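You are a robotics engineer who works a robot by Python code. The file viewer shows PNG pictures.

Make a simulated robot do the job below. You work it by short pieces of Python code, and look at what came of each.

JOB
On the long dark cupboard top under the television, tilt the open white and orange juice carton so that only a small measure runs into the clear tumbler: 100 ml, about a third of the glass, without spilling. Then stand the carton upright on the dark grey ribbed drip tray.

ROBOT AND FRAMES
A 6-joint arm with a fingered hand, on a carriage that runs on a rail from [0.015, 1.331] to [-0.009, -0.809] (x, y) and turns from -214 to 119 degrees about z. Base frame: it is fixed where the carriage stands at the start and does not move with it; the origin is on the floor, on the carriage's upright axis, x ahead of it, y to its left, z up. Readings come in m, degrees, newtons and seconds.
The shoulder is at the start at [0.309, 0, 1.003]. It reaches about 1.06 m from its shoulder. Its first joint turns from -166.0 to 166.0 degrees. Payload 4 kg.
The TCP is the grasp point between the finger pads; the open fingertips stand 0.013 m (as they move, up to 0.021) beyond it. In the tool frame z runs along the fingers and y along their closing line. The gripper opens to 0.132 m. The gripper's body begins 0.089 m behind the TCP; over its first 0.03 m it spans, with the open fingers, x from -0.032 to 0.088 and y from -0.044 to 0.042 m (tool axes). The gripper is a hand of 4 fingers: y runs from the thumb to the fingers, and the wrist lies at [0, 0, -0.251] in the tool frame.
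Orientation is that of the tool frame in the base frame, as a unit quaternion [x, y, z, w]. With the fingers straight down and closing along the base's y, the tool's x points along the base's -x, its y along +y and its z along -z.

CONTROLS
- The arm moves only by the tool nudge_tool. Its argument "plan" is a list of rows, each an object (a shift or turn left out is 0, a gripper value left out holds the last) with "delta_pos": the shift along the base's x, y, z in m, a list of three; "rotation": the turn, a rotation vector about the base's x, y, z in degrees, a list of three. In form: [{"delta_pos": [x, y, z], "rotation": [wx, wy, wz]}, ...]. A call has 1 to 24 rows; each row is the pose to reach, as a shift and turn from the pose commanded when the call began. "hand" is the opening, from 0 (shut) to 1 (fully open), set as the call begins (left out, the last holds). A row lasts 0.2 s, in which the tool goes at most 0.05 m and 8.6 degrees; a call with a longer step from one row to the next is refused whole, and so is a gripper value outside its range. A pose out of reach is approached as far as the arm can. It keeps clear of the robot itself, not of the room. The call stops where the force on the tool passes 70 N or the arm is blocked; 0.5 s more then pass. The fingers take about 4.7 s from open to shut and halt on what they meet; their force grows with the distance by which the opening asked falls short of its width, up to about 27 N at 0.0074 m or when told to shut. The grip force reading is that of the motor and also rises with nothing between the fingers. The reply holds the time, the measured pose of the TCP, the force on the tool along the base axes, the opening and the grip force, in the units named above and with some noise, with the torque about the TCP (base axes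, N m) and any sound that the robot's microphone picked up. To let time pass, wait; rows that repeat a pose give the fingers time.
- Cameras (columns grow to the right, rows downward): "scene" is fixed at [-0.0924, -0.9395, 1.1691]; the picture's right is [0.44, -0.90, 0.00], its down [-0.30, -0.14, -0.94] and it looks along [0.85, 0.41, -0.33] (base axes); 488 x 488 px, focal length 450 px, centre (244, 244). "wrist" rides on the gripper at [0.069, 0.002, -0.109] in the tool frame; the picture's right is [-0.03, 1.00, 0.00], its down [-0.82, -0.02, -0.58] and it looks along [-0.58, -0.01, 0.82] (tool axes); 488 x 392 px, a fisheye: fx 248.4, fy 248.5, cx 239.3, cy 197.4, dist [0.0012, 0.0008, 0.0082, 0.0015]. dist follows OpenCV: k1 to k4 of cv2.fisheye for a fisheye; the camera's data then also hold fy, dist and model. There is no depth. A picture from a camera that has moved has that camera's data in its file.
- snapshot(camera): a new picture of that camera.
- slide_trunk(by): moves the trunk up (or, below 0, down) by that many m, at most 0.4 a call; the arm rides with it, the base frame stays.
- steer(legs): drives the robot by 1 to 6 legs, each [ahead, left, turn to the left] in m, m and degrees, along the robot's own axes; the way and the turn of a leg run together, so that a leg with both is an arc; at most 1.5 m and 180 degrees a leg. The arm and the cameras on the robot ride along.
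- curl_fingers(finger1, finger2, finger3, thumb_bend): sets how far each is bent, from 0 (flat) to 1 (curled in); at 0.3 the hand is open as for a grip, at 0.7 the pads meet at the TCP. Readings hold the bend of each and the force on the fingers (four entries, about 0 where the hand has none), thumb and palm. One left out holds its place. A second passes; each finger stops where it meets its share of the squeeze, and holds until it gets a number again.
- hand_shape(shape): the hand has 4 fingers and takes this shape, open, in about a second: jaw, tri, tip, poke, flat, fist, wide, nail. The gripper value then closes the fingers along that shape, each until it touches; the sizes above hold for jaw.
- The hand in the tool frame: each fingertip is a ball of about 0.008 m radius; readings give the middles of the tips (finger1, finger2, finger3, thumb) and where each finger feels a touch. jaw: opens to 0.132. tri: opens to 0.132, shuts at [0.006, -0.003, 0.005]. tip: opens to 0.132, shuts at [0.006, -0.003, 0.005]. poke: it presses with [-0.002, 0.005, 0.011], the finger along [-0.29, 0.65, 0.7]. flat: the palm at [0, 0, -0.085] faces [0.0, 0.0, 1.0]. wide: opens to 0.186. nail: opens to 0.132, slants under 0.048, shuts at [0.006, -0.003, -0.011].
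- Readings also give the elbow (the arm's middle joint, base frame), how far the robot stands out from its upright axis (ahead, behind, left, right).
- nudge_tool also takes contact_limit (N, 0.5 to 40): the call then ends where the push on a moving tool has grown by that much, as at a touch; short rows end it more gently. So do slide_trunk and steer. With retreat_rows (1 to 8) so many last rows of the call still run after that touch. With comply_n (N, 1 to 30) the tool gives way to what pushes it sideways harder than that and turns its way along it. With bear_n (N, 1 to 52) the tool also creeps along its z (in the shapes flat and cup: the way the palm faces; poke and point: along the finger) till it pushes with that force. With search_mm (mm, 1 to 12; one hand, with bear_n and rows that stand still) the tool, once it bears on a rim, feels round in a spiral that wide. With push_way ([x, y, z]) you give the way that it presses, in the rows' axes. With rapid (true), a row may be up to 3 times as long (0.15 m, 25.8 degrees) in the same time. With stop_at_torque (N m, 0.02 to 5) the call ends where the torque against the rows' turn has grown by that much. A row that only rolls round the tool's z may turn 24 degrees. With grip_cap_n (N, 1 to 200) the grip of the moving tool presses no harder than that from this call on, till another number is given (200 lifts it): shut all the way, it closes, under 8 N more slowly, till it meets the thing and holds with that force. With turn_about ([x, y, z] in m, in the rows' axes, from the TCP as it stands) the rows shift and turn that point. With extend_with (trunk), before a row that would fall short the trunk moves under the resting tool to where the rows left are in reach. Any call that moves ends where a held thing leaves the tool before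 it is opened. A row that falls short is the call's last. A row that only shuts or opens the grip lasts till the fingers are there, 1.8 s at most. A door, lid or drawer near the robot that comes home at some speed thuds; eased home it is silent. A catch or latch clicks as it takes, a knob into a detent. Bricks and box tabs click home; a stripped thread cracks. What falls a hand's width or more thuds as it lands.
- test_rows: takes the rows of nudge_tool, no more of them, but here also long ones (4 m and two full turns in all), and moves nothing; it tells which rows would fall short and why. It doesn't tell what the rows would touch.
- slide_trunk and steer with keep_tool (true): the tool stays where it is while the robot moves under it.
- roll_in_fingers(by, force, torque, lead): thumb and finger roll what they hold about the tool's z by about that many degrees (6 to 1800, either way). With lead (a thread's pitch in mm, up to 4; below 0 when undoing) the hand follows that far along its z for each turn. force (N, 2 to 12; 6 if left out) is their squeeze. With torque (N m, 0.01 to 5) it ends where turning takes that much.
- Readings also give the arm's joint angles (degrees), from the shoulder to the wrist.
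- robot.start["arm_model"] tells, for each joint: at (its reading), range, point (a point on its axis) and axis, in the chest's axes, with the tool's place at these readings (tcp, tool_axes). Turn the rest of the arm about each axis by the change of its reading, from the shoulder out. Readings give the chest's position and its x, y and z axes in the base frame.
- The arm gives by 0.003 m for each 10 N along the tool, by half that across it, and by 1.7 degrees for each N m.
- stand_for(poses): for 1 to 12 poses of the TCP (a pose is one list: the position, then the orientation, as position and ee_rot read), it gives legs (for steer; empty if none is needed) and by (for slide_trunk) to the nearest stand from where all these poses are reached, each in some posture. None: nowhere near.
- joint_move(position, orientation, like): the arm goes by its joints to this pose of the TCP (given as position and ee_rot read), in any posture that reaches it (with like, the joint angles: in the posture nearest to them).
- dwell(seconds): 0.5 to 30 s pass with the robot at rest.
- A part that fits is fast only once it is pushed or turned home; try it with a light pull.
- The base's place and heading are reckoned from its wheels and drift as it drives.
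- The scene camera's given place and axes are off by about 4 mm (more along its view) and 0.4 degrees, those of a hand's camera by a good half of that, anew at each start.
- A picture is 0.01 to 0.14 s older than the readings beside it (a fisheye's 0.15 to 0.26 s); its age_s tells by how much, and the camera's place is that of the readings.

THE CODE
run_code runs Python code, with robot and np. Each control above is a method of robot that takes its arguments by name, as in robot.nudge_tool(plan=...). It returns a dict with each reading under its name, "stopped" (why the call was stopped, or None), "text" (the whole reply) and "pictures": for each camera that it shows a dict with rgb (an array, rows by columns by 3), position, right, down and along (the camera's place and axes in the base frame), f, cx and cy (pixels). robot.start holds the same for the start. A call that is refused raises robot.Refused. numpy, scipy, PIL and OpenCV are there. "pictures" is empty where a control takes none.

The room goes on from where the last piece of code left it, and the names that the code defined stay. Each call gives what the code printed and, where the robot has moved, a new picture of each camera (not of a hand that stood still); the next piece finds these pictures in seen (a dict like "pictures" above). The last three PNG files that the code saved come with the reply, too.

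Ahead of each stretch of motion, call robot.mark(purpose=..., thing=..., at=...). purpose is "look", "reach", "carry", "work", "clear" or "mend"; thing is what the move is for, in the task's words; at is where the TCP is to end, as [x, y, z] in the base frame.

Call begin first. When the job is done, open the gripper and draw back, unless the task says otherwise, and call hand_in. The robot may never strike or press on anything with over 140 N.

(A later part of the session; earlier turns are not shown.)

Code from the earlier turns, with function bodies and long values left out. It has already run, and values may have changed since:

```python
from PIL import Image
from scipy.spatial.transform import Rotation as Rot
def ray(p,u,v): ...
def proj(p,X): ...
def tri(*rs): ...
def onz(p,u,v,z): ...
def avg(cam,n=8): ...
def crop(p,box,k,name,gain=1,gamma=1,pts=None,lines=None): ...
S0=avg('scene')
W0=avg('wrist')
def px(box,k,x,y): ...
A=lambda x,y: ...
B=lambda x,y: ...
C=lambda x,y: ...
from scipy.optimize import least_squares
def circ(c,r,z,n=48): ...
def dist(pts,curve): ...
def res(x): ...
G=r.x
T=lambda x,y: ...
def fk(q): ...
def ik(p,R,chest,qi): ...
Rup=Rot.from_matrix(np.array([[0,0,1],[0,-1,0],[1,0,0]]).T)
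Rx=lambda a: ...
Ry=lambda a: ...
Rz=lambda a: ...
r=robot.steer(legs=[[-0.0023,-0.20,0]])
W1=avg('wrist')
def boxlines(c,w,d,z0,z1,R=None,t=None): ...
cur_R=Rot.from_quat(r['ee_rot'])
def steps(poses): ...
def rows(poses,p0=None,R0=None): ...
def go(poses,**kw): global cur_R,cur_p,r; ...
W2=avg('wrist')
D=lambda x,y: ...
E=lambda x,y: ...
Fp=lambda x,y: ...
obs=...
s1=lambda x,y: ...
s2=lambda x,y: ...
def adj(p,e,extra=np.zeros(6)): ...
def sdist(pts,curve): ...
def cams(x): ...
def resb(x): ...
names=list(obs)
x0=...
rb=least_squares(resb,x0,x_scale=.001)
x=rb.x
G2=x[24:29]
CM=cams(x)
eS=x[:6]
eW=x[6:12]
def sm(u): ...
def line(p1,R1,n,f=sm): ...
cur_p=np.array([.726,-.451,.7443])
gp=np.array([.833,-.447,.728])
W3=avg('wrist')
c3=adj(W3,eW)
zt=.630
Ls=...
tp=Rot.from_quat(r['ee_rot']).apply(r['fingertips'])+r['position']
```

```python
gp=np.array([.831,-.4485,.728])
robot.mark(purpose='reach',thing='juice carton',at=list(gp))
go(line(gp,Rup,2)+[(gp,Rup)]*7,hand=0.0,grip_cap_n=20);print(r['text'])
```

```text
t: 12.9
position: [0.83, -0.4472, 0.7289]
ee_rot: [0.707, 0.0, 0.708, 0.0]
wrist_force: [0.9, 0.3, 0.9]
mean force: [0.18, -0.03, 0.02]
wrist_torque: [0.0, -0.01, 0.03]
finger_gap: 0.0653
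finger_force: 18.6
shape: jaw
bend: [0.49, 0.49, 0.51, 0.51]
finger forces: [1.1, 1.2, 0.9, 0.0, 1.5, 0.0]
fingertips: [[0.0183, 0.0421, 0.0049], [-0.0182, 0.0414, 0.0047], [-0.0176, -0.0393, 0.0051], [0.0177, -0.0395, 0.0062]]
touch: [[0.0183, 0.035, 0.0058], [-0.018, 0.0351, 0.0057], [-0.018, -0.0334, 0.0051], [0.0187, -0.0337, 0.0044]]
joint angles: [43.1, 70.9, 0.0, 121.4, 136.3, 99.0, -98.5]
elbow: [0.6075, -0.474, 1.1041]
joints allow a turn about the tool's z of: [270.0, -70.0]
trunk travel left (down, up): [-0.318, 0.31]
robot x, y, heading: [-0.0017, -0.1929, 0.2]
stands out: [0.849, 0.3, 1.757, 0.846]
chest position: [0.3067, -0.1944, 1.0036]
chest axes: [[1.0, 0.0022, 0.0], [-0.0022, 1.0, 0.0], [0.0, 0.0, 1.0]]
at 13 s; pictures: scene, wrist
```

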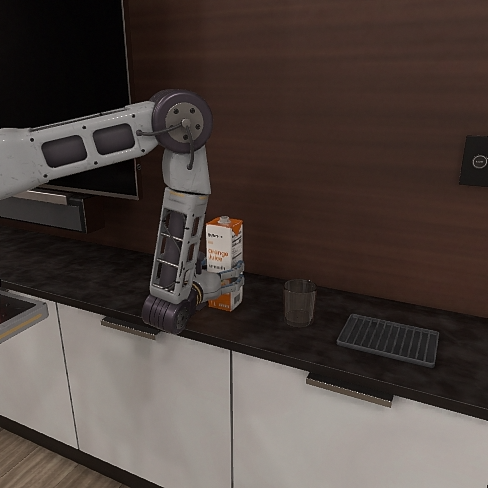

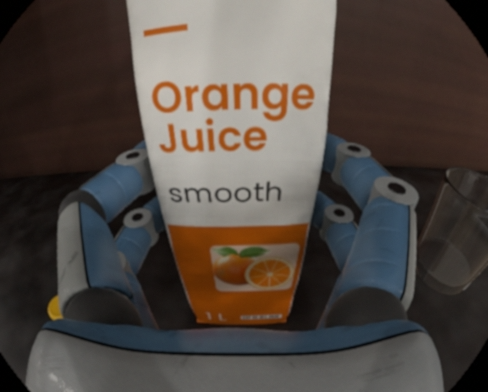

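```python
def show(r,keys=('stopped','t','position','ee_rot','wrist_force','mean force','wrist_torque','finger_gap','finger_force','finger forces','fingertips','touch','joint angles','sound')):
    for k in r:
        if k in keys or 'sound' in k or 'hear' in k: print(k,r[k])
d=robot.dwell(seconds=0.7);show(d)
```

```text
stopped None
t 13.6
position [0.8305, -0.4473, 0.7289]
ee_rot [0.707, 0.0, 0.707, 0.0]
wrist_force [1.3, 0.7, -0.8]
mean force [1.36, 1.08, 0.24]
wrist_torque [0.04, 0.01, 0.0]
finger_gap 0.06
finger_force 20.3
finger forces [16.4, 16.4, 17.0, 0.0, 17.0, 0.0]
fingertips [[0.018, 0.039, 0.0051], [-0.0183, 0.0409, 0.0048], [-0.0176, -0.0382, 0.0048], [0.018, -0.0376, 0.0043]]
touch [[0.0184, 0.035, 0.005], [-0.0181, 0.0346, 0.0047], [-0.0186, -0.0324, 0.0053], [0.0184, -0.0322, 0.0054]]
joint angles [43.0, 70.9, 0.0, 121.3, 136.4, 98.9, -98.4]
at 14 s; pictures: scene, wrist
```

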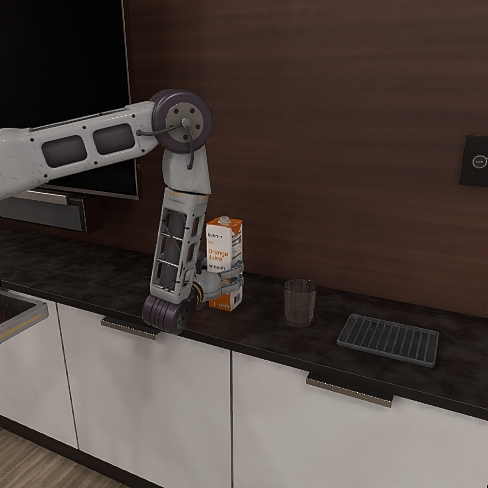

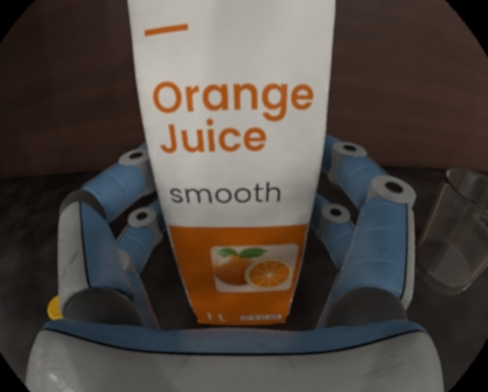

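```python
Wg=avg('wrist',4);Sg=avg('scene',4)
lp=np.array([.831,-.455,.785])
robot.mark(purpose='carry',thing='juice carton',at=list(lp))
ps=[(np.array([gp[0],gp[1]+(lp[1]-gp[1])*sm(u)**3,gp[2]+(lp[2]-gp[2])*sm(u)]),Rup) for u in np.linspace(0,1,8)[1:]]
go(ps);show(r)
d=robot.dwell(seconds=2.0);show(d);Fl=d
```

```text
stopped None
t 15.4
position [0.8311, -0.4565, 0.7849]
ee_rot [0.708, 0.0, 0.707, 0.0]
wrist_force [0.0, -0.6, -7.1]
wrist_torque [0.0, 0.06, 0.01]
finger_gap 0.0598
finger_force 20.1
finger forces [16.7, 17.0, 16.8, 0.1, 16.9, 0.1]
fingertips [[0.018, 0.0403, 0.0051], [-0.0183, 0.0409, 0.0048], [-0.018, -0.037, 0.0045], [0.018, -0.0376, 0.0043]]
touch [[0.0179, 0.0343, 0.0051], [-0.0176, 0.0346, 0.0051], [-0.0174, -0.0332, 0.0055], [0.0184, -0.0315, 0.0046]]
joint angles [43.9, 62.5, 0.0, 126.0, 135.9, 96.1, -95.9]
stopped None
t 17.4
position [0.8311, -0.4565, 0.7847]
ee_rot [0.707, 0.0, 0.707, 0.0]
wrist_force [-0.8, -0.4, -7.2]
mean force [0.19, 0.01, -7.3]
wrist_torque [0.05, 0.05, 0.01]
finger_gap 0.0598
finger_force 20.0
finger forces [16.9, 17.0, 16.9, 0.0, 17.0, 0.0]
fingertips [[0.018, 0.0403, 0.0051], [-0.0183, 0.0409, 0.0048], [-0.018, -0.037, 0.0045], [0.018, -0.0376, 0.0043]]
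touch [[0.0185, 0.0353, 0.0047], [-0.0178, 0.0343, 0.0056], [-0.0178, -0.0323, 0.0053], [0.018, -0.0324, 0.0053]]
joint angles [43.9, 62.5, 0.0, 126.0, 135.9, 96.1, -95.9]
at 17 s; pictures: scene, wrist
```

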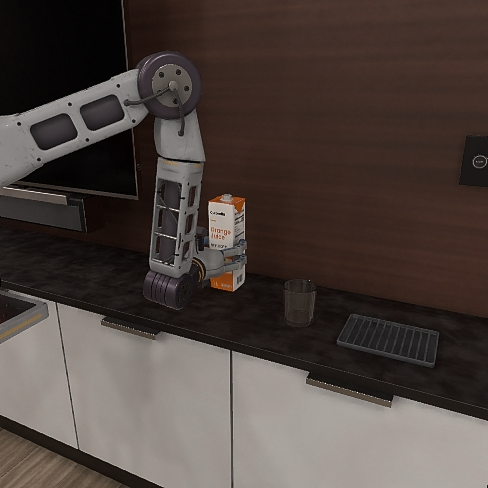

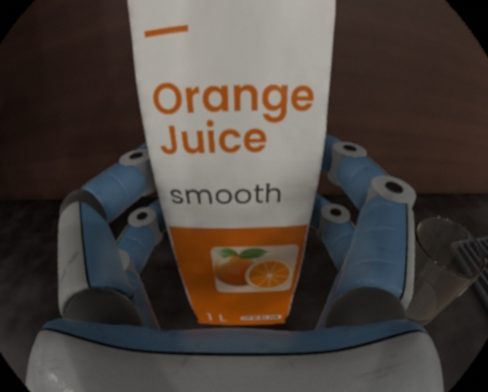

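```python
gc=np.array([.830,-.646]);zr=.720
lip=np.array([.132,.011,.004])
def pour_pose(th):
    R=Rx(th)*Rup
    l=R.apply(lip);e=R.apply([.1205,.035,0]);b=R.apply([-.099,.035,0])
    zs=np.array([zr+.012-e[2],zt+.022-b[2],.738]);k=300
    z=np.log(np.exp(k*(zs-.74)).sum())/k+.74
    return np.array([gc[0]-l[0],gc[1]+.013-l[1],z]),R
for th in(30,45,55,60,65,70,75,80,85,90):
    p,R=pour_pose(th);print(th,p,'lip',p+R.apply(lip),'edge',(p+R.apply([.1205,.035,0]))[1:],'bot',(p+R.apply([-.099,.035,0]))[1:],'kn',(p+R.apply([-.03,.075,-.04]))[2])
# held volume against tilt
hh,ss=np.meshgrid(np.linspace(-.098,.1195,600),np.linspace(-.032,.034,300))
def hold(th):
    t=np.radians(th);return np.mean(hh*np.cos(t)-ss*np.sin(t)<.132*np.cos(t)-.010*np.sin(t))*.2175*.066*.067*1e6
print([(t,round(hold(t))) for t in range(60,92,2)])
path=[];p66=pour_pose(66)[0]
for u in np.linspace(0,1,21)[1:]:
    th=66*sm(u);p,R=pour_pose(max(th,50));w=sm(min(1,u/.68))
    path.append((np.array([cur_p[0]+(p[0]-cur_p[0])*w,cur_p[1]+(p[1]-cur_p[1])*w,cur_p[2]+(p66[2]-cur_p[2])*sm(u)**1.5]),R))
    p=path[-1][0];print(round(th),p,(p+R.apply(lip))[1:],(p+R.apply([-.099,.035,0]))[1:])
print(robot.test_rows(plan=rows(path+[pour_pose(t) for t in(74,82,90)]))['text'])
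```

```text
30 [ 0.826  -0.5575  0.7553] lip [ 0.83   -0.633   0.8641] edge [-0.648   0.8421] bot [-0.5383  0.652 ] kn 0.6917746297943937
45 [ 0.826  -0.5319  0.747 ] lip [ 0.83   -0.633   0.8325] edge [-0.6418  0.8074] bot [-0.4866  0.6522] kn 0.6727390614271056
55 [ 0.826  -0.5186  0.74  ] lip [ 0.83   -0.633   0.8068] edge [-0.6373  0.7805] bot [-0.4575  0.6546] kn 0.6614051411622992
60 [ 0.826  -0.5132  0.7385] lip [ 0.83  -0.633  0.795] edge [-0.635   0.7684] bot [-0.4449  0.6587] kn 0.6585318986148521
65 [ 0.826  -0.5087  0.7381] lip [ 0.83   -0.633   0.7839] edge [-0.6327  0.7573] bot [-0.4338  0.6645] kn 0.6574289361944463
70 [ 0.826  -0.5052  0.7381] lip [ 0.83   -0.633   0.7729] edge [-0.6304  0.7464] bot [-0.4241  0.6713] kn 0.6573176867012496
75 [ 0.826  -0.5027  0.739 ] lip [ 0.83   -0.633   0.7626] edge [-0.6281  0.7364] bot [-0.4161  0.6796] kn 0.658823478048384
80 [ 0.826  -0.5011  0.7459] lip [ 0.83  -0.633  0.758] edge [-0.6258  0.7323] bot [-0.4097  0.6942] kn 0.6668035326031967
85 [ 0.826  -0.5005  0.7564] lip [ 0.83   -0.633   0.7569] edge [-0.6236  0.732 ] bot [-0.405   0.7129] kn 0.679048741187575
90 [ 0.826 -0.501  0.767] lip [ 0.83  -0.633  0.756] edge [-0.6215  0.732 ] bot [-0.402  0.732] kn 0.692000555239916
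[(60, 891), (62, 883), (64, 873), (66, 861), (68, 848), (70, 832), (72, 813), (74, 789), (76, 758), (78, 717), (80, 661), (82, 598), (84, 535), (86, 473), (88, 412), (90, 349)]
0 [ 0.8309 -0.4561  0.785 ] [-0.5643  0.8614] [-0.4027  0.6945]
2 [ 0.8307 -0.4591  0.7848] [-0.5673  0.8612] [-0.4057  0.6943]
4 [ 0.8304 -0.4637  0.7843] [-0.5719  0.8607] [-0.4104  0.6938]
7 [ 0.83   -0.4696  0.7834] [-0.5778  0.8598] [-0.4162  0.693 ]
10 [ 0.8295 -0.4764  0.7821] [-0.5846  0.8585] [-0.423   0.6917]
14 [ 0.8289 -0.4838  0.7803] [-0.592   0.8567] [-0.4304  0.6898]
19 [ 0.8284 -0.4914  0.778 ] [-0.5996  0.8544] [-0.4381  0.6875]
23 [ 0.8278 -0.499   0.7752] [-0.6072  0.8516] [-0.4457  0.6847]
28 [ 0.8273 -0.5063  0.772 ] [-0.6144  0.8484] [-0.4529  0.6815]
33 [ 0.8269 -0.5127  0.7684] [-0.6209  0.8448] [-0.4594  0.678 ]
38 [ 0.8265 -0.5181  0.7645] [-0.6263  0.841 ] [-0.4648  0.6741]
43 [ 0.8262 -0.5221  0.7605] [-0.6303  0.8369] [-0.4688  0.6701]
47 [ 0.826  -0.5244  0.7564] [-0.6326  0.8328] [-0.4711  0.666 ]
52 [ 0.826  -0.5225  0.7524] [-0.633   0.8255] [-0.4665  0.6636]
56 [ 0.826  -0.5178  0.7486] [-0.633   0.8139] [-0.4557  0.6639]
59 [ 0.826  -0.514   0.7452] [-0.633   0.8035] [-0.447   0.6644]
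62 [ 0.826  -0.5113  0.7423] [-0.633   0.7945] [-0.4403  0.6649]
64 [ 0.826  -0.5094  0.74  ] [-0.633   0.7877] [-0.4356  0.6654]
66 [ 0.826  -0.5083  0.7386] [-0.633   0.7832] [-0.4327  0.6657]
66 [ 0.826  -0.5079  0.7381] [-0.633   0.7817] [-0.4317  0.6658]
every row is in reach
fingertips at the last pose, as now bent (base frame): [[0.83, -0.519, 0.728], [0.83, -0.483, 0.728], [0.83, -0.483, 0.805], [0.83, -0.519, 0.805]]
at 17 s; pictures: scene, wrist
```

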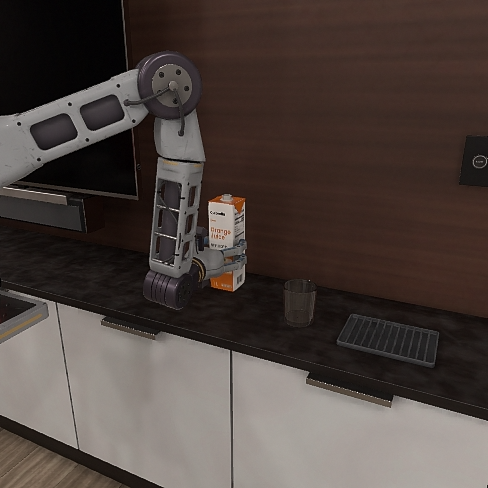

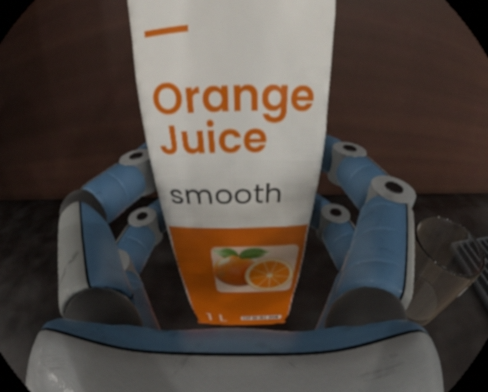

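```python
path=[];p58=pour_pose(58)[0]
for u in np.linspace(0,1,19)[1:]:
    th=58*sm(u);R=Rx(th)*Rup;w=sm(min(1,u/.85))
    path.append((np.array([cur_p[0]+(p58[0]-cur_p[0])*w,cur_p[1]+(p58[1]-cur_p[1])*w,cur_p[2]+(p58[2]-cur_p[2])*sm(u)**1.5]),R))
print(min((p+R.apply([-.099,.035,0]))[2] for p,R in path),steps(path).max(0))
robot.mark(purpose='carry',thing='juice carton',at=list(p58))
go(path);show(r);TH=58
S4=avg('scene',6);W4=avg('wrist',4)
def carton_lines(rr):
    Rt=Rot.from_quat(rr['ee_rot']);Ls=boxlines((0,0),.067,.067,-.099,.1205)+[circ((0,0),.011,.132)]
    return [Rt.apply(np.stack([L[:,2],-L[:,1]+.001,L[:,0]+.004],1))+rr['position'] for L in Ls]
GL=[circ(G2[:2],G2[2],G2[3]),circ(G2[:2],G2[4],zt)]
cs=adj(S4,eS);cw=adj(W4,eW)
crop(cs,(200,220,340,340),8,'a.png',gamma=.7,lines=[proj(cs,L) for L in carton_lines(r)+GL])
crop(cw,(0,0,488,392),2,'b.png',gamma=.7,lines=[proj(cw,L) for L in carton_lines(r)+GL])
```

```text
0.6567677484780621 [0.007  4.8134]
stopped None
t 21.2
position [0.8263, -0.5165, 0.7386]
ee_rot [0.62, -0.341, 0.618, -0.343]
wrist_force [-0.1, 0.4, -7.0]
wrist_torque [-0.08, 0.05, -0.02]
finger_gap 0.06
finger_force 20.1
finger forces [19.5, 19.7, 16.5, 0.1, 16.4, 0.0]
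fingertips [[0.018, 0.0403, 0.0051], [-0.0183, 0.0409, 0.0048], [-0.018, -0.037, 0.0045], [0.018, -0.0376, 0.0043]]
touch [[0.0181, 0.0356, 0.0049], [-0.0176, 0.0352, 0.005], [-0.0176, -0.032, 0.0053], [0.0178, -0.032, 0.0047]]
joint angles [50.3, 69.0, 0.0, 115.6, 129.5, 92.9, -35.7]
at 21 s; pictures: scene, wrist, a.png, b.png
```

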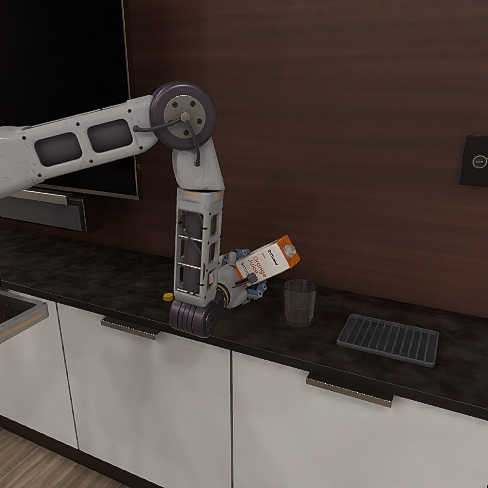

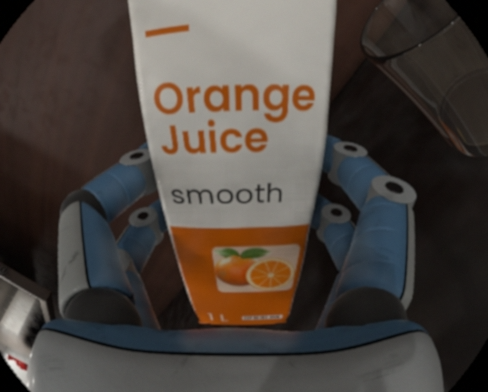

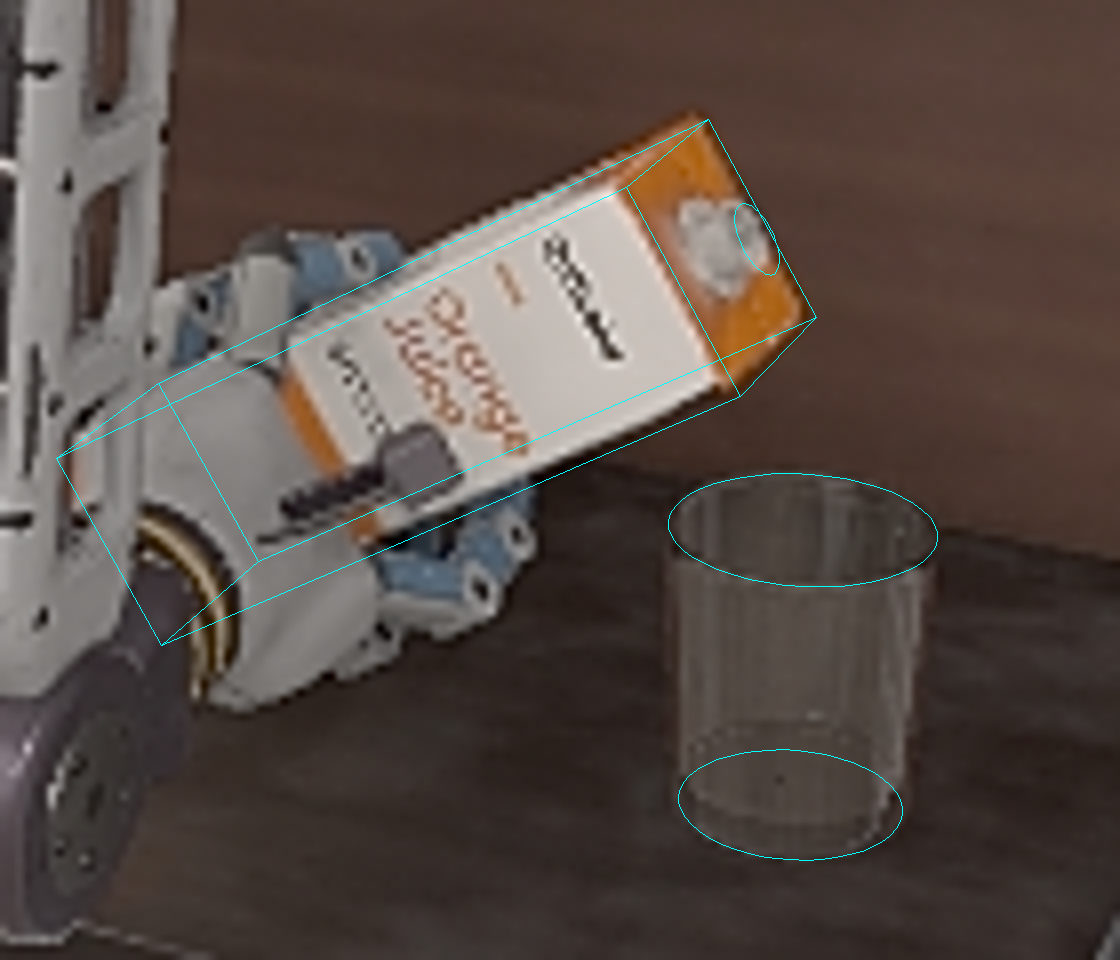

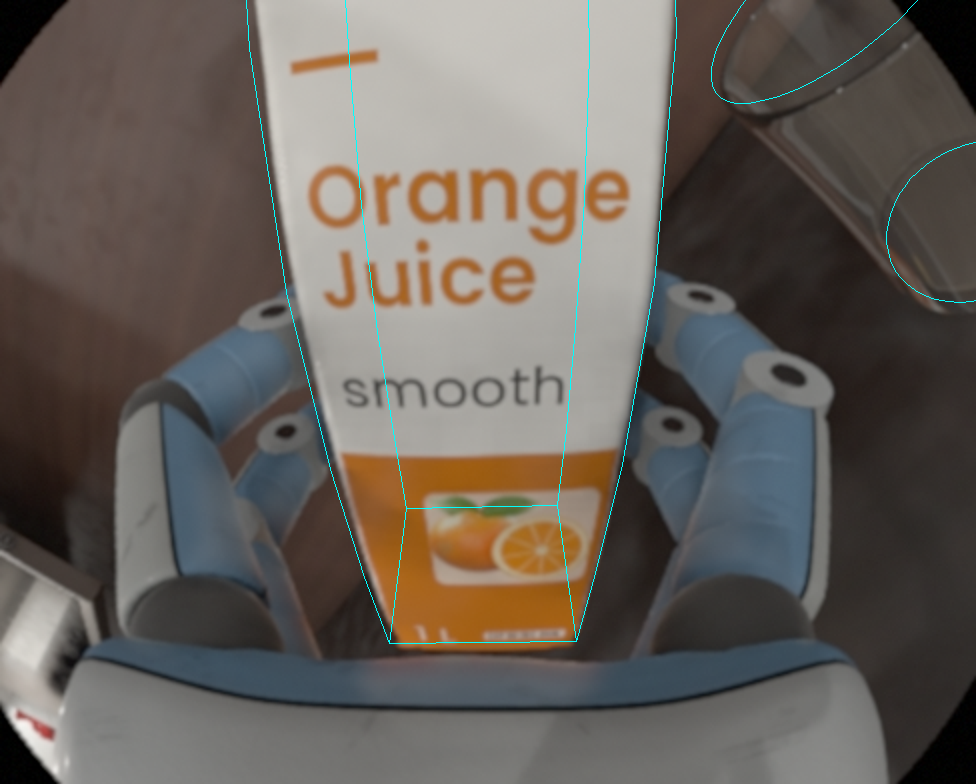

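```python
print(r['pictures'].keys())
gc=np.array([.830,-.649])
def orange(a):
    a=np.asarray(a,float);return (a[...,0]-a[...,2])
base_or=orange(S4['rgb'])
def juice_px(p):
    dlt=(orange(p['rgb'])-base_or)[296:328,284:317]
    return int((dlt>25).sum())
def scene_of(r):
    return r['pictures']['scene'] if 'scene' in r['pictures'] else robot.snapshot(camera='scene')['pictures']['scene']
def tilt(th,n,f=lambda u:u,**kw):
    global TH
    go([pour_pose(TH+(th-TH)*f(u)) for u in np.linspace(0,1,n+1)[1:]],**kw);TH=th;return r
robot.mark(purpose='work',thing='juice carton',at=list(pour_pose(80)[0]))
pics=[]
for th,n in[(63,4),(67,4),(70,3),(72.5,3),(74.5,3),(76,2),(77.5,2),(79,2)]:
    tilt(th,n);p=scene_of(r);pics.append(p);j=juice_px(p)
    print(th,r['t'],j,r['wrist_force'],r['stopped'])
    if j>6 or r['stopped']: break
show(r)
crop(p,(250,240,340,340),10,'a.png',gamma=.7)
```

```text
dict_keys([])
63 22.2 0 [0.2, 0.0, -7.2] None
67 23.6 0 [-0.2, 0.1, -7.3] None
70 24.8 0 [0.2, -0.2, -7.5] None
72.5 25.7 0 [-0.7, -0.1, -7.5] None
74.5 26.8 0 [0.2, -0.3, -7.7] None
76 28.8 0 [-0.2, -0.7, -7.0] None
77.5 30.0 0 [0.0, 0.0, -7.3] None
79 31.5 0 [0.1, 0.9, -7.5] None
stopped None
t 31.5
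position [0.8266, -0.5045, 0.7464]
ee_rot [0.546, -0.45, 0.546, -0.449]
wrist_force [0.1, 0.9, -7.5]
wrist_torque [-0.02, 0.01, 0.04]
finger_gap 0.0589
finger_force 19.9
finger forces [21.7, 22.0, 18.1, 0.0, 18.5, 0.1]
fingertips [[0.0186, 0.0415, 0.0051], [-0.0176, 0.0411, 0.0059], [-0.0179, -0.036, 0.0052], [0.0183, -0.0356, 0.0048]]
touch [[0.0182, 0.0362, 0.005], [-0.0181, 0.0357, 0.0049], [-0.0175, -0.0308, 0.0048], [0.0175, -0.0316, 0.0054]]
joint angles [49.3, 68.1, 0.0, 117.7, 130.6, 93.7, -15.6]
at 32 s; pictures: scene, wrist, a.png
```

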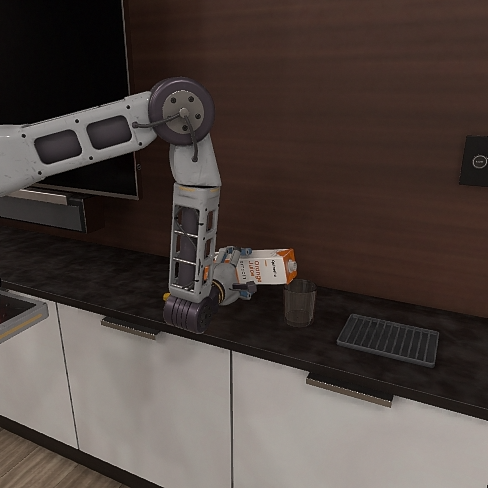

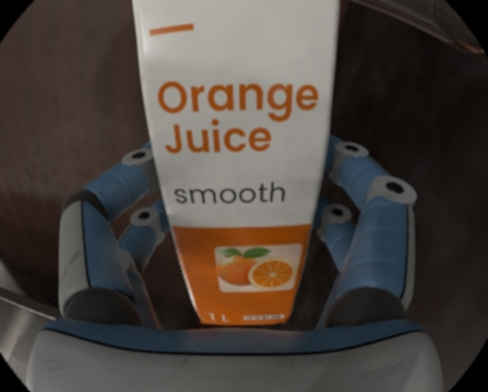

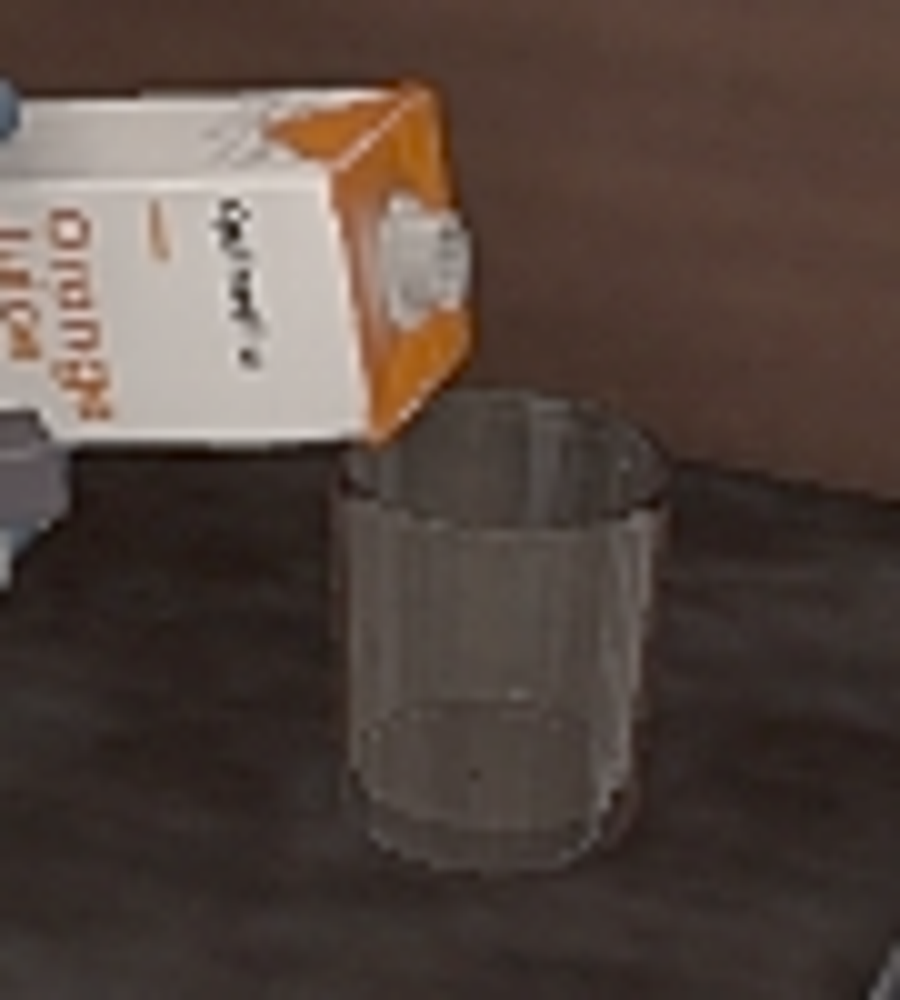

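```python
print(juice_px(robot.snapshot(camera='scene')['pictures']['scene']))
S5=avg('scene',6);base_or=orange(S5['rgb'])
robot.mark(purpose='work',thing='juice carton',at=list(pour_pose(83)[0]))
for th in[80,81,82,83,84]:
    tilt(th,2);p=scene_of(r);pics.append(p);j=juice_px(p)
    print(th,r['t'],j,r['wrist_force'],r['stopped'])
    if j>4 or r['stopped']: break
show(r)
crop(p,(250,240,340,340),10,'a.png',gamma=.7)
```

```text
0
80 32.8 0 [-0.6, -0.5, -7.1] None
81 34.1 35 [-0.8, 0.6, -7.5] None
stopped None
t 34.1
position [0.8263, -0.5033, 0.7491]
ee_rot [0.537, -0.458, 0.539, -0.459]
wrist_force [-0.8, 0.6, -7.5]
wrist_torque [0.01, 0.01, 0.0]
finger_gap 0.0589
finger_force 20.5
finger forces [21.7, 21.9, 18.1, 0.0, 18.5, 0.0]
fingertips [[0.0186, 0.0415, 0.0051], [-0.0176, 0.0411, 0.0059], [-0.0179, -0.036, 0.0052], [0.0183, -0.0356, 0.0048]]
touch [[0.0176, 0.0348, 0.0054], [-0.0176, 0.0366, 0.0053], [-0.0182, -0.031, 0.005], [0.0179, -0.031, 0.0054]]
joint angles [49.2, 67.8, 0.0, 117.9, 130.7, 93.9, -13.6]
at 35 s; pictures: scene, wrist, a.png
```

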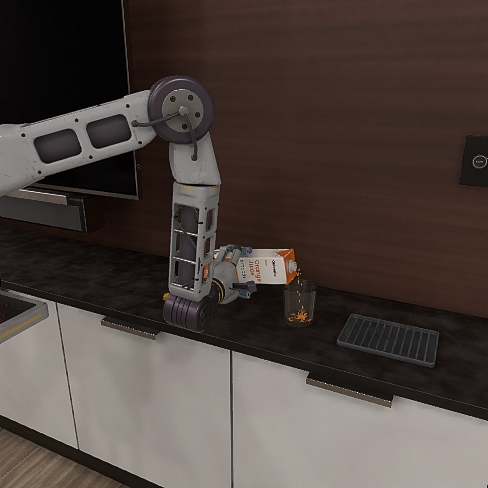

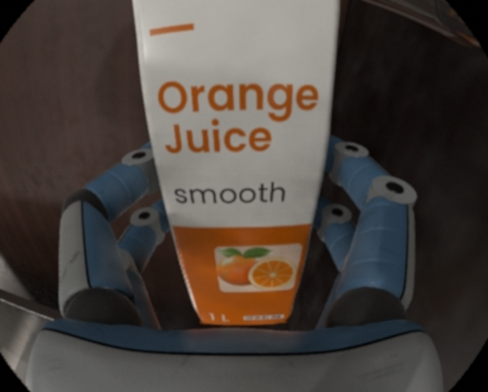

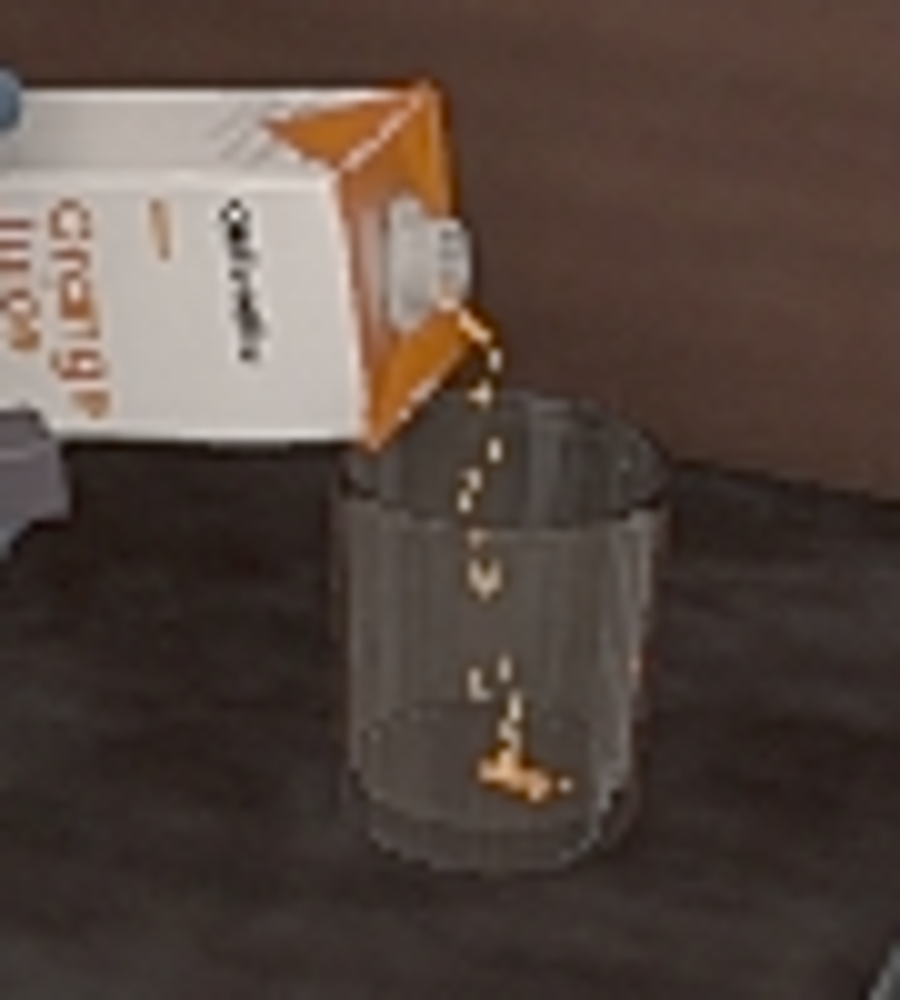

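```python
def strip(ps,name,box=(276,255,326,335),k=6):
    ims=[np.array(Image.fromarray(np.clip(255*(np.asarray(p['rgb'])/255.)**.7,0,255).astype(np.uint8)).crop(box).resize(((box[2]-box[0])*k,(box[3]-box[1])*k),Image.BICUBIC)) for p in ps]
    Image.fromarray(np.hstack(ims)).save(name)
snap=lambda:robot.snapshot(camera='scene')['pictures']['scene']
ps=[snap()]
tilt(82,2);print(r['t']);ps.append(snap())
d=robot.dwell(seconds=1.5);print(d['t'],d['mean force']);ps.append(snap())
strip(ps,'a.png')
```

```text
39.8
42.1 [-0.25, -0.12, -6.97]
at 43 s; pictures: scene, wrist, a.png
```

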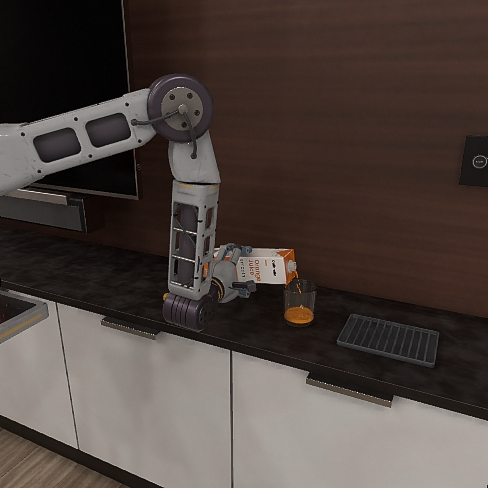

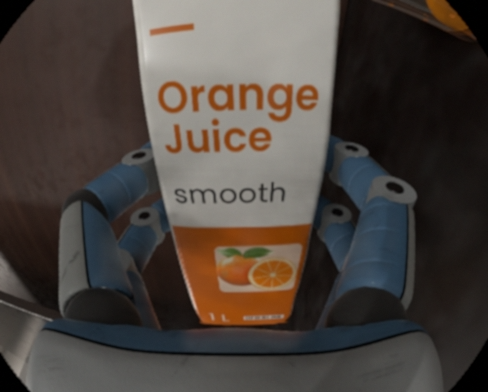

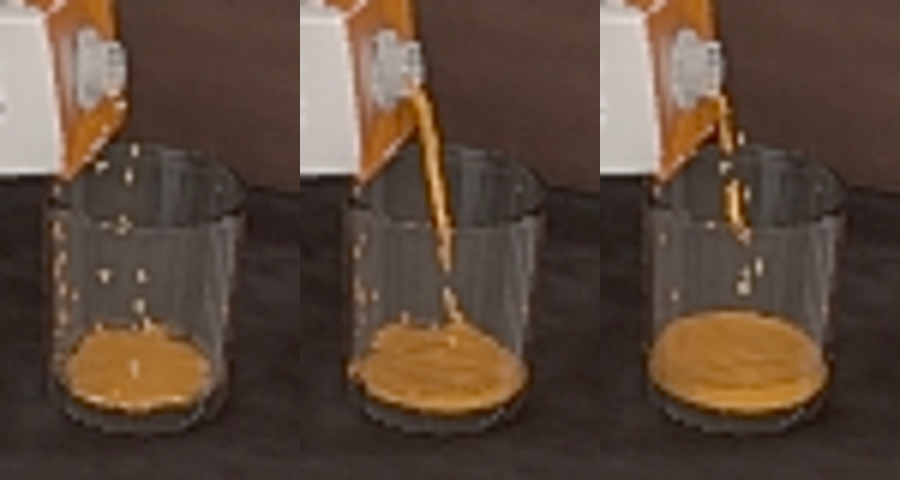

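```python
zb=zt+.0105
rin=lambda z:.0325+(z-zb)/(.7206-zb)*(.037-.0325)
vol=lambda z:np.pi*(z-zb)*(rin(zb)**2+rin(zb)*rin(z)+rin(z)**2)/3*1e6
cols=[290,291,292,293,294,303,304,305,306,307]
zs=np.linspace(zb-.004,.70,30);tab=[]
for z in zs:
    q=proj(CM['S'],circ(G2[:2],rin(z),z,400));tab.append([q[np.abs(q[:,0]-c)<.3][:,1].min() for c in cols])
tab=np.array(tab)
def level(p):
    o=orange(p['rgb']);out=[]
    for i,c in enumerate(cols):
        col=o[:,c];v=317
        while v>285 and col[v]>45: v-=1
        hi=np.max(col[v+1:v+4]);thr=(hi+10)/2
        v+=2
        while v>285 and col[v]>thr: v-=1
        vv=v+np.clip((thr-col[v])/(col[v+1]-col[v]+1e-6),0,1)
        out.append(np.interp(-vv,-tab[:,i],zs))
    return float(np.median(out))
print([round(vol(level(p))) for p in ps])
p=snap();V=vol(level(p));print('now',V);ps=[p]
robot.mark(purpose='work',thing='juice carton',at=list(pour_pose(84)[0]))
if V<60:
    tilt(83.2,3);p=snap();ps.append(p);V=vol(level(p));print(r['t'],TH,V,r['wrist_force'])
for i in range(14):
    Vl=V;p=snap();ps.append(p);V=vol(level(p));print(TH,round(V,1))
    if V+1.3*max(V-Vl,0)>=96: break
    if V-Vl<3.5 and V<88 and TH<85:
        tilt(TH+.5,1);p=snap();ps.append(p);V=vol(level(p));print(r['t'],TH,V,r['wrist_force'])
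        if V>=91: break
tilt(72,5,f=lambda u:np.sin(u*np.pi/2));show(r)
d=robot.dwell(seconds=2.0);print(d['t'],d['mean force']);p=snap();ps.append(p);print('end',vol(level(p)))
strip([ps[i] for i in np.linspace(0,len(ps)-1,5).astype(int)],'a.png')
```

```text
[5, 16, 27]
now 42.06472801738252
48.1 83.2 46.06370700614323 [-0.5, -0.7, -7.2]
83.2 51.7
83.2 52.7
50.5 83.7 61.80264470054347 [-0.5, -0.4, -7.0]
83.7 65.2
52.0 84.2 74.0074273909328 [0.6, 0.6, -6.1]
84.2 76.2
53.9 84.7 85.99447793200001 [-0.6, 0.4, -6.7]
84.7 91.4
stopped None
t 56.5
position [0.825, -0.5059, 0.74]
ee_rot [0.574, -0.416, 0.571, -0.415]
wrist_force [0.7, -0.7, -6.1]
wrist_torque [-0.12, 0.01, -0.04]
finger_gap 0.0589
finger_force 20.1
finger forces [21.2, 21.9, 18.2, 0.0, 18.9, 0.0]
fingertips [[0.0186, 0.0415, 0.0051], [-0.0176, 0.0411, 0.0059], [-0.0179, -0.036, 0.0052], [0.0183, -0.0356, 0.0048]]
touch [[0.0179, 0.0354, 0.0049], [-0.0175, 0.0364, 0.004], [-0.0179, -0.0311, 0.0044], [0.0185, -0.0321, 0.0049]]
joint angles [49.6, 68.9, 0.0, 117.0, 130.3, 93.5, -22.5]
58.9 [0.18, 0.03, -6.44]
end 96.29118715627776
at 59 s; pictures: scene, wrist, a.png
```

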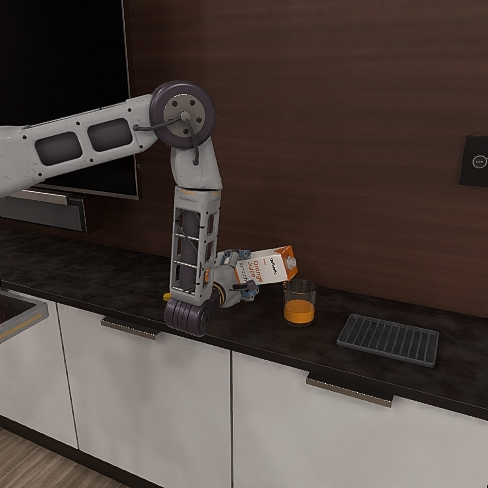

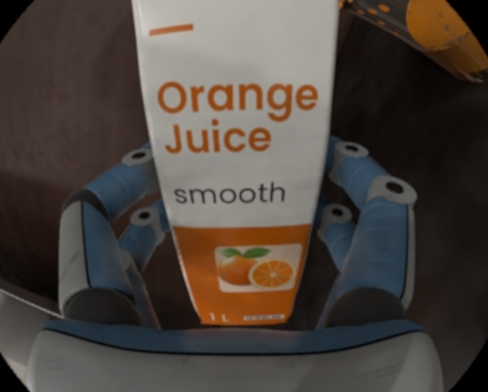

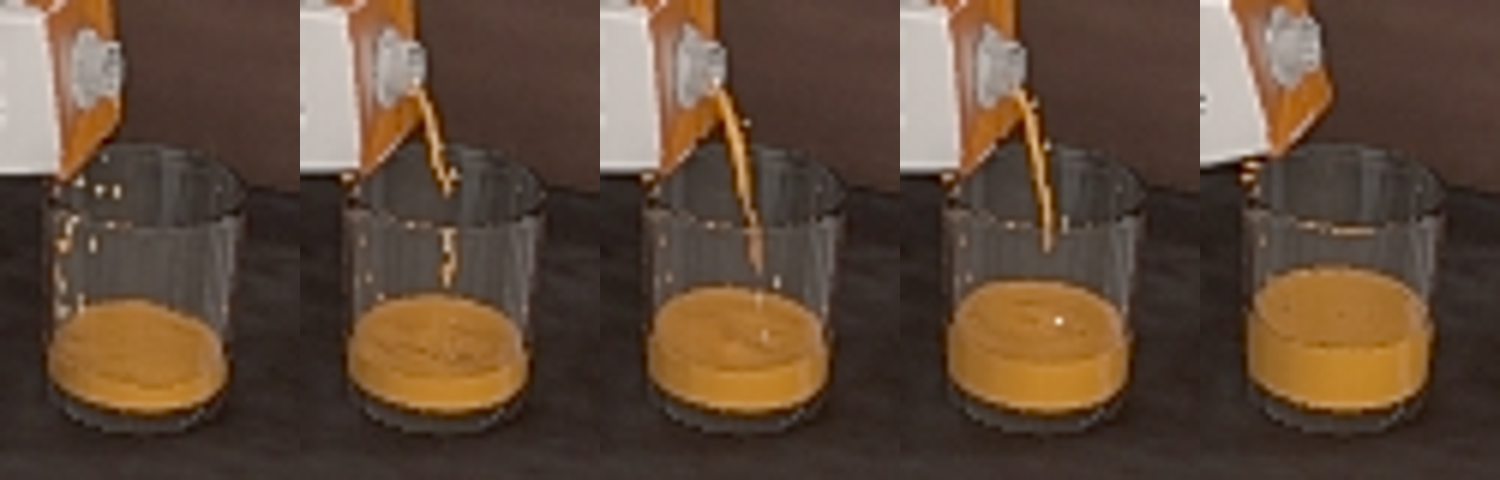

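```python
S6=avg('scene',8);W6=avg('wrist',6);cs=adj(S6,eS);cw=adj(W6,eW)
zl=level(S6);print(zl,vol(zl),vol(.7206))
JL=[circ(G2[:2],rin(zl),zl),circ(G2[:2],rin(zb),zb)]
crop(cs,(270,270,330,335),16,'a.png',gamma=.7,lines=[proj(cs,L) for L in JL+GL[:1]])
crop(cs,(270,270,330,335),16,'b.png',gamma=.6)
crop(cw,(320,0,488,130),6,'c.png',gamma=.6)
```

```text
0.6681990686716277 96.38518098661459 304.29757039991216
at 59 s; pictures: a.png, b.png, c.png
```

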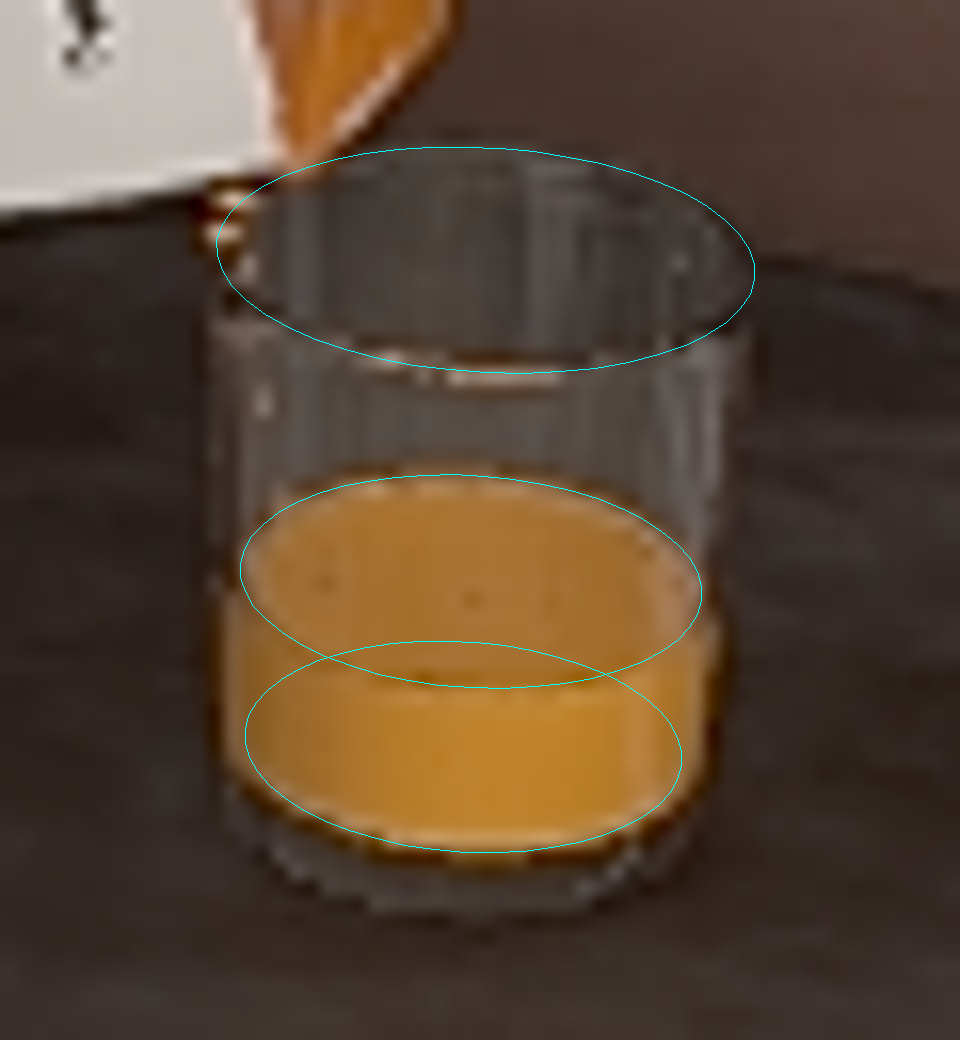

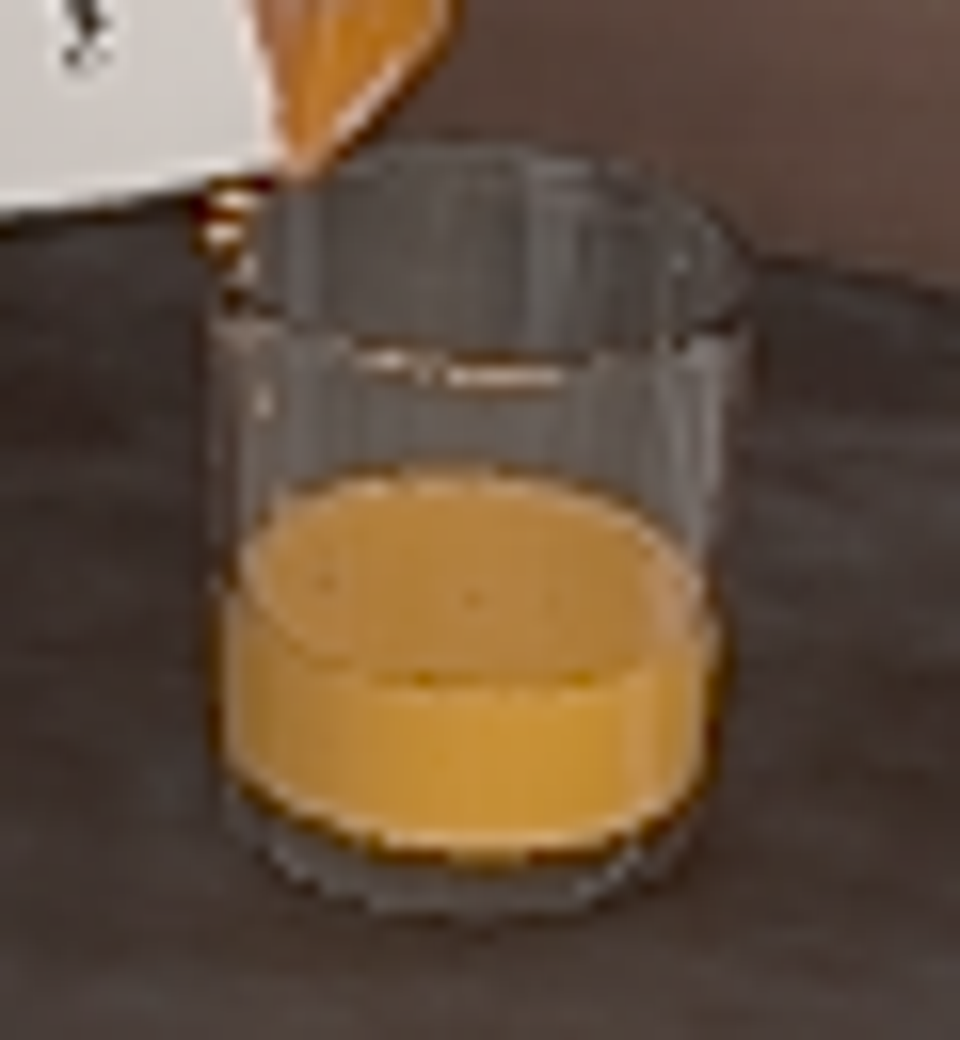

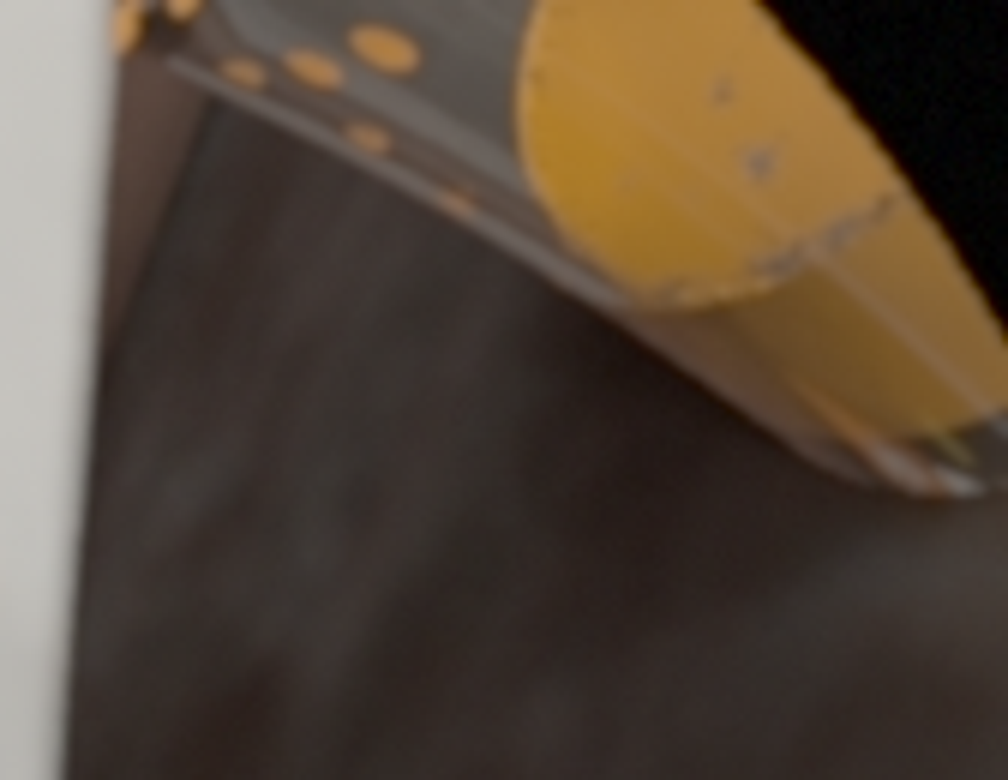

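```python
d=robot.dwell(seconds=4.0);print(d['t'],d['mean force'])
```

```text
62.9 [0.09, 0.07, -6.38]
at 63 s; pictures: scene, wrist
```

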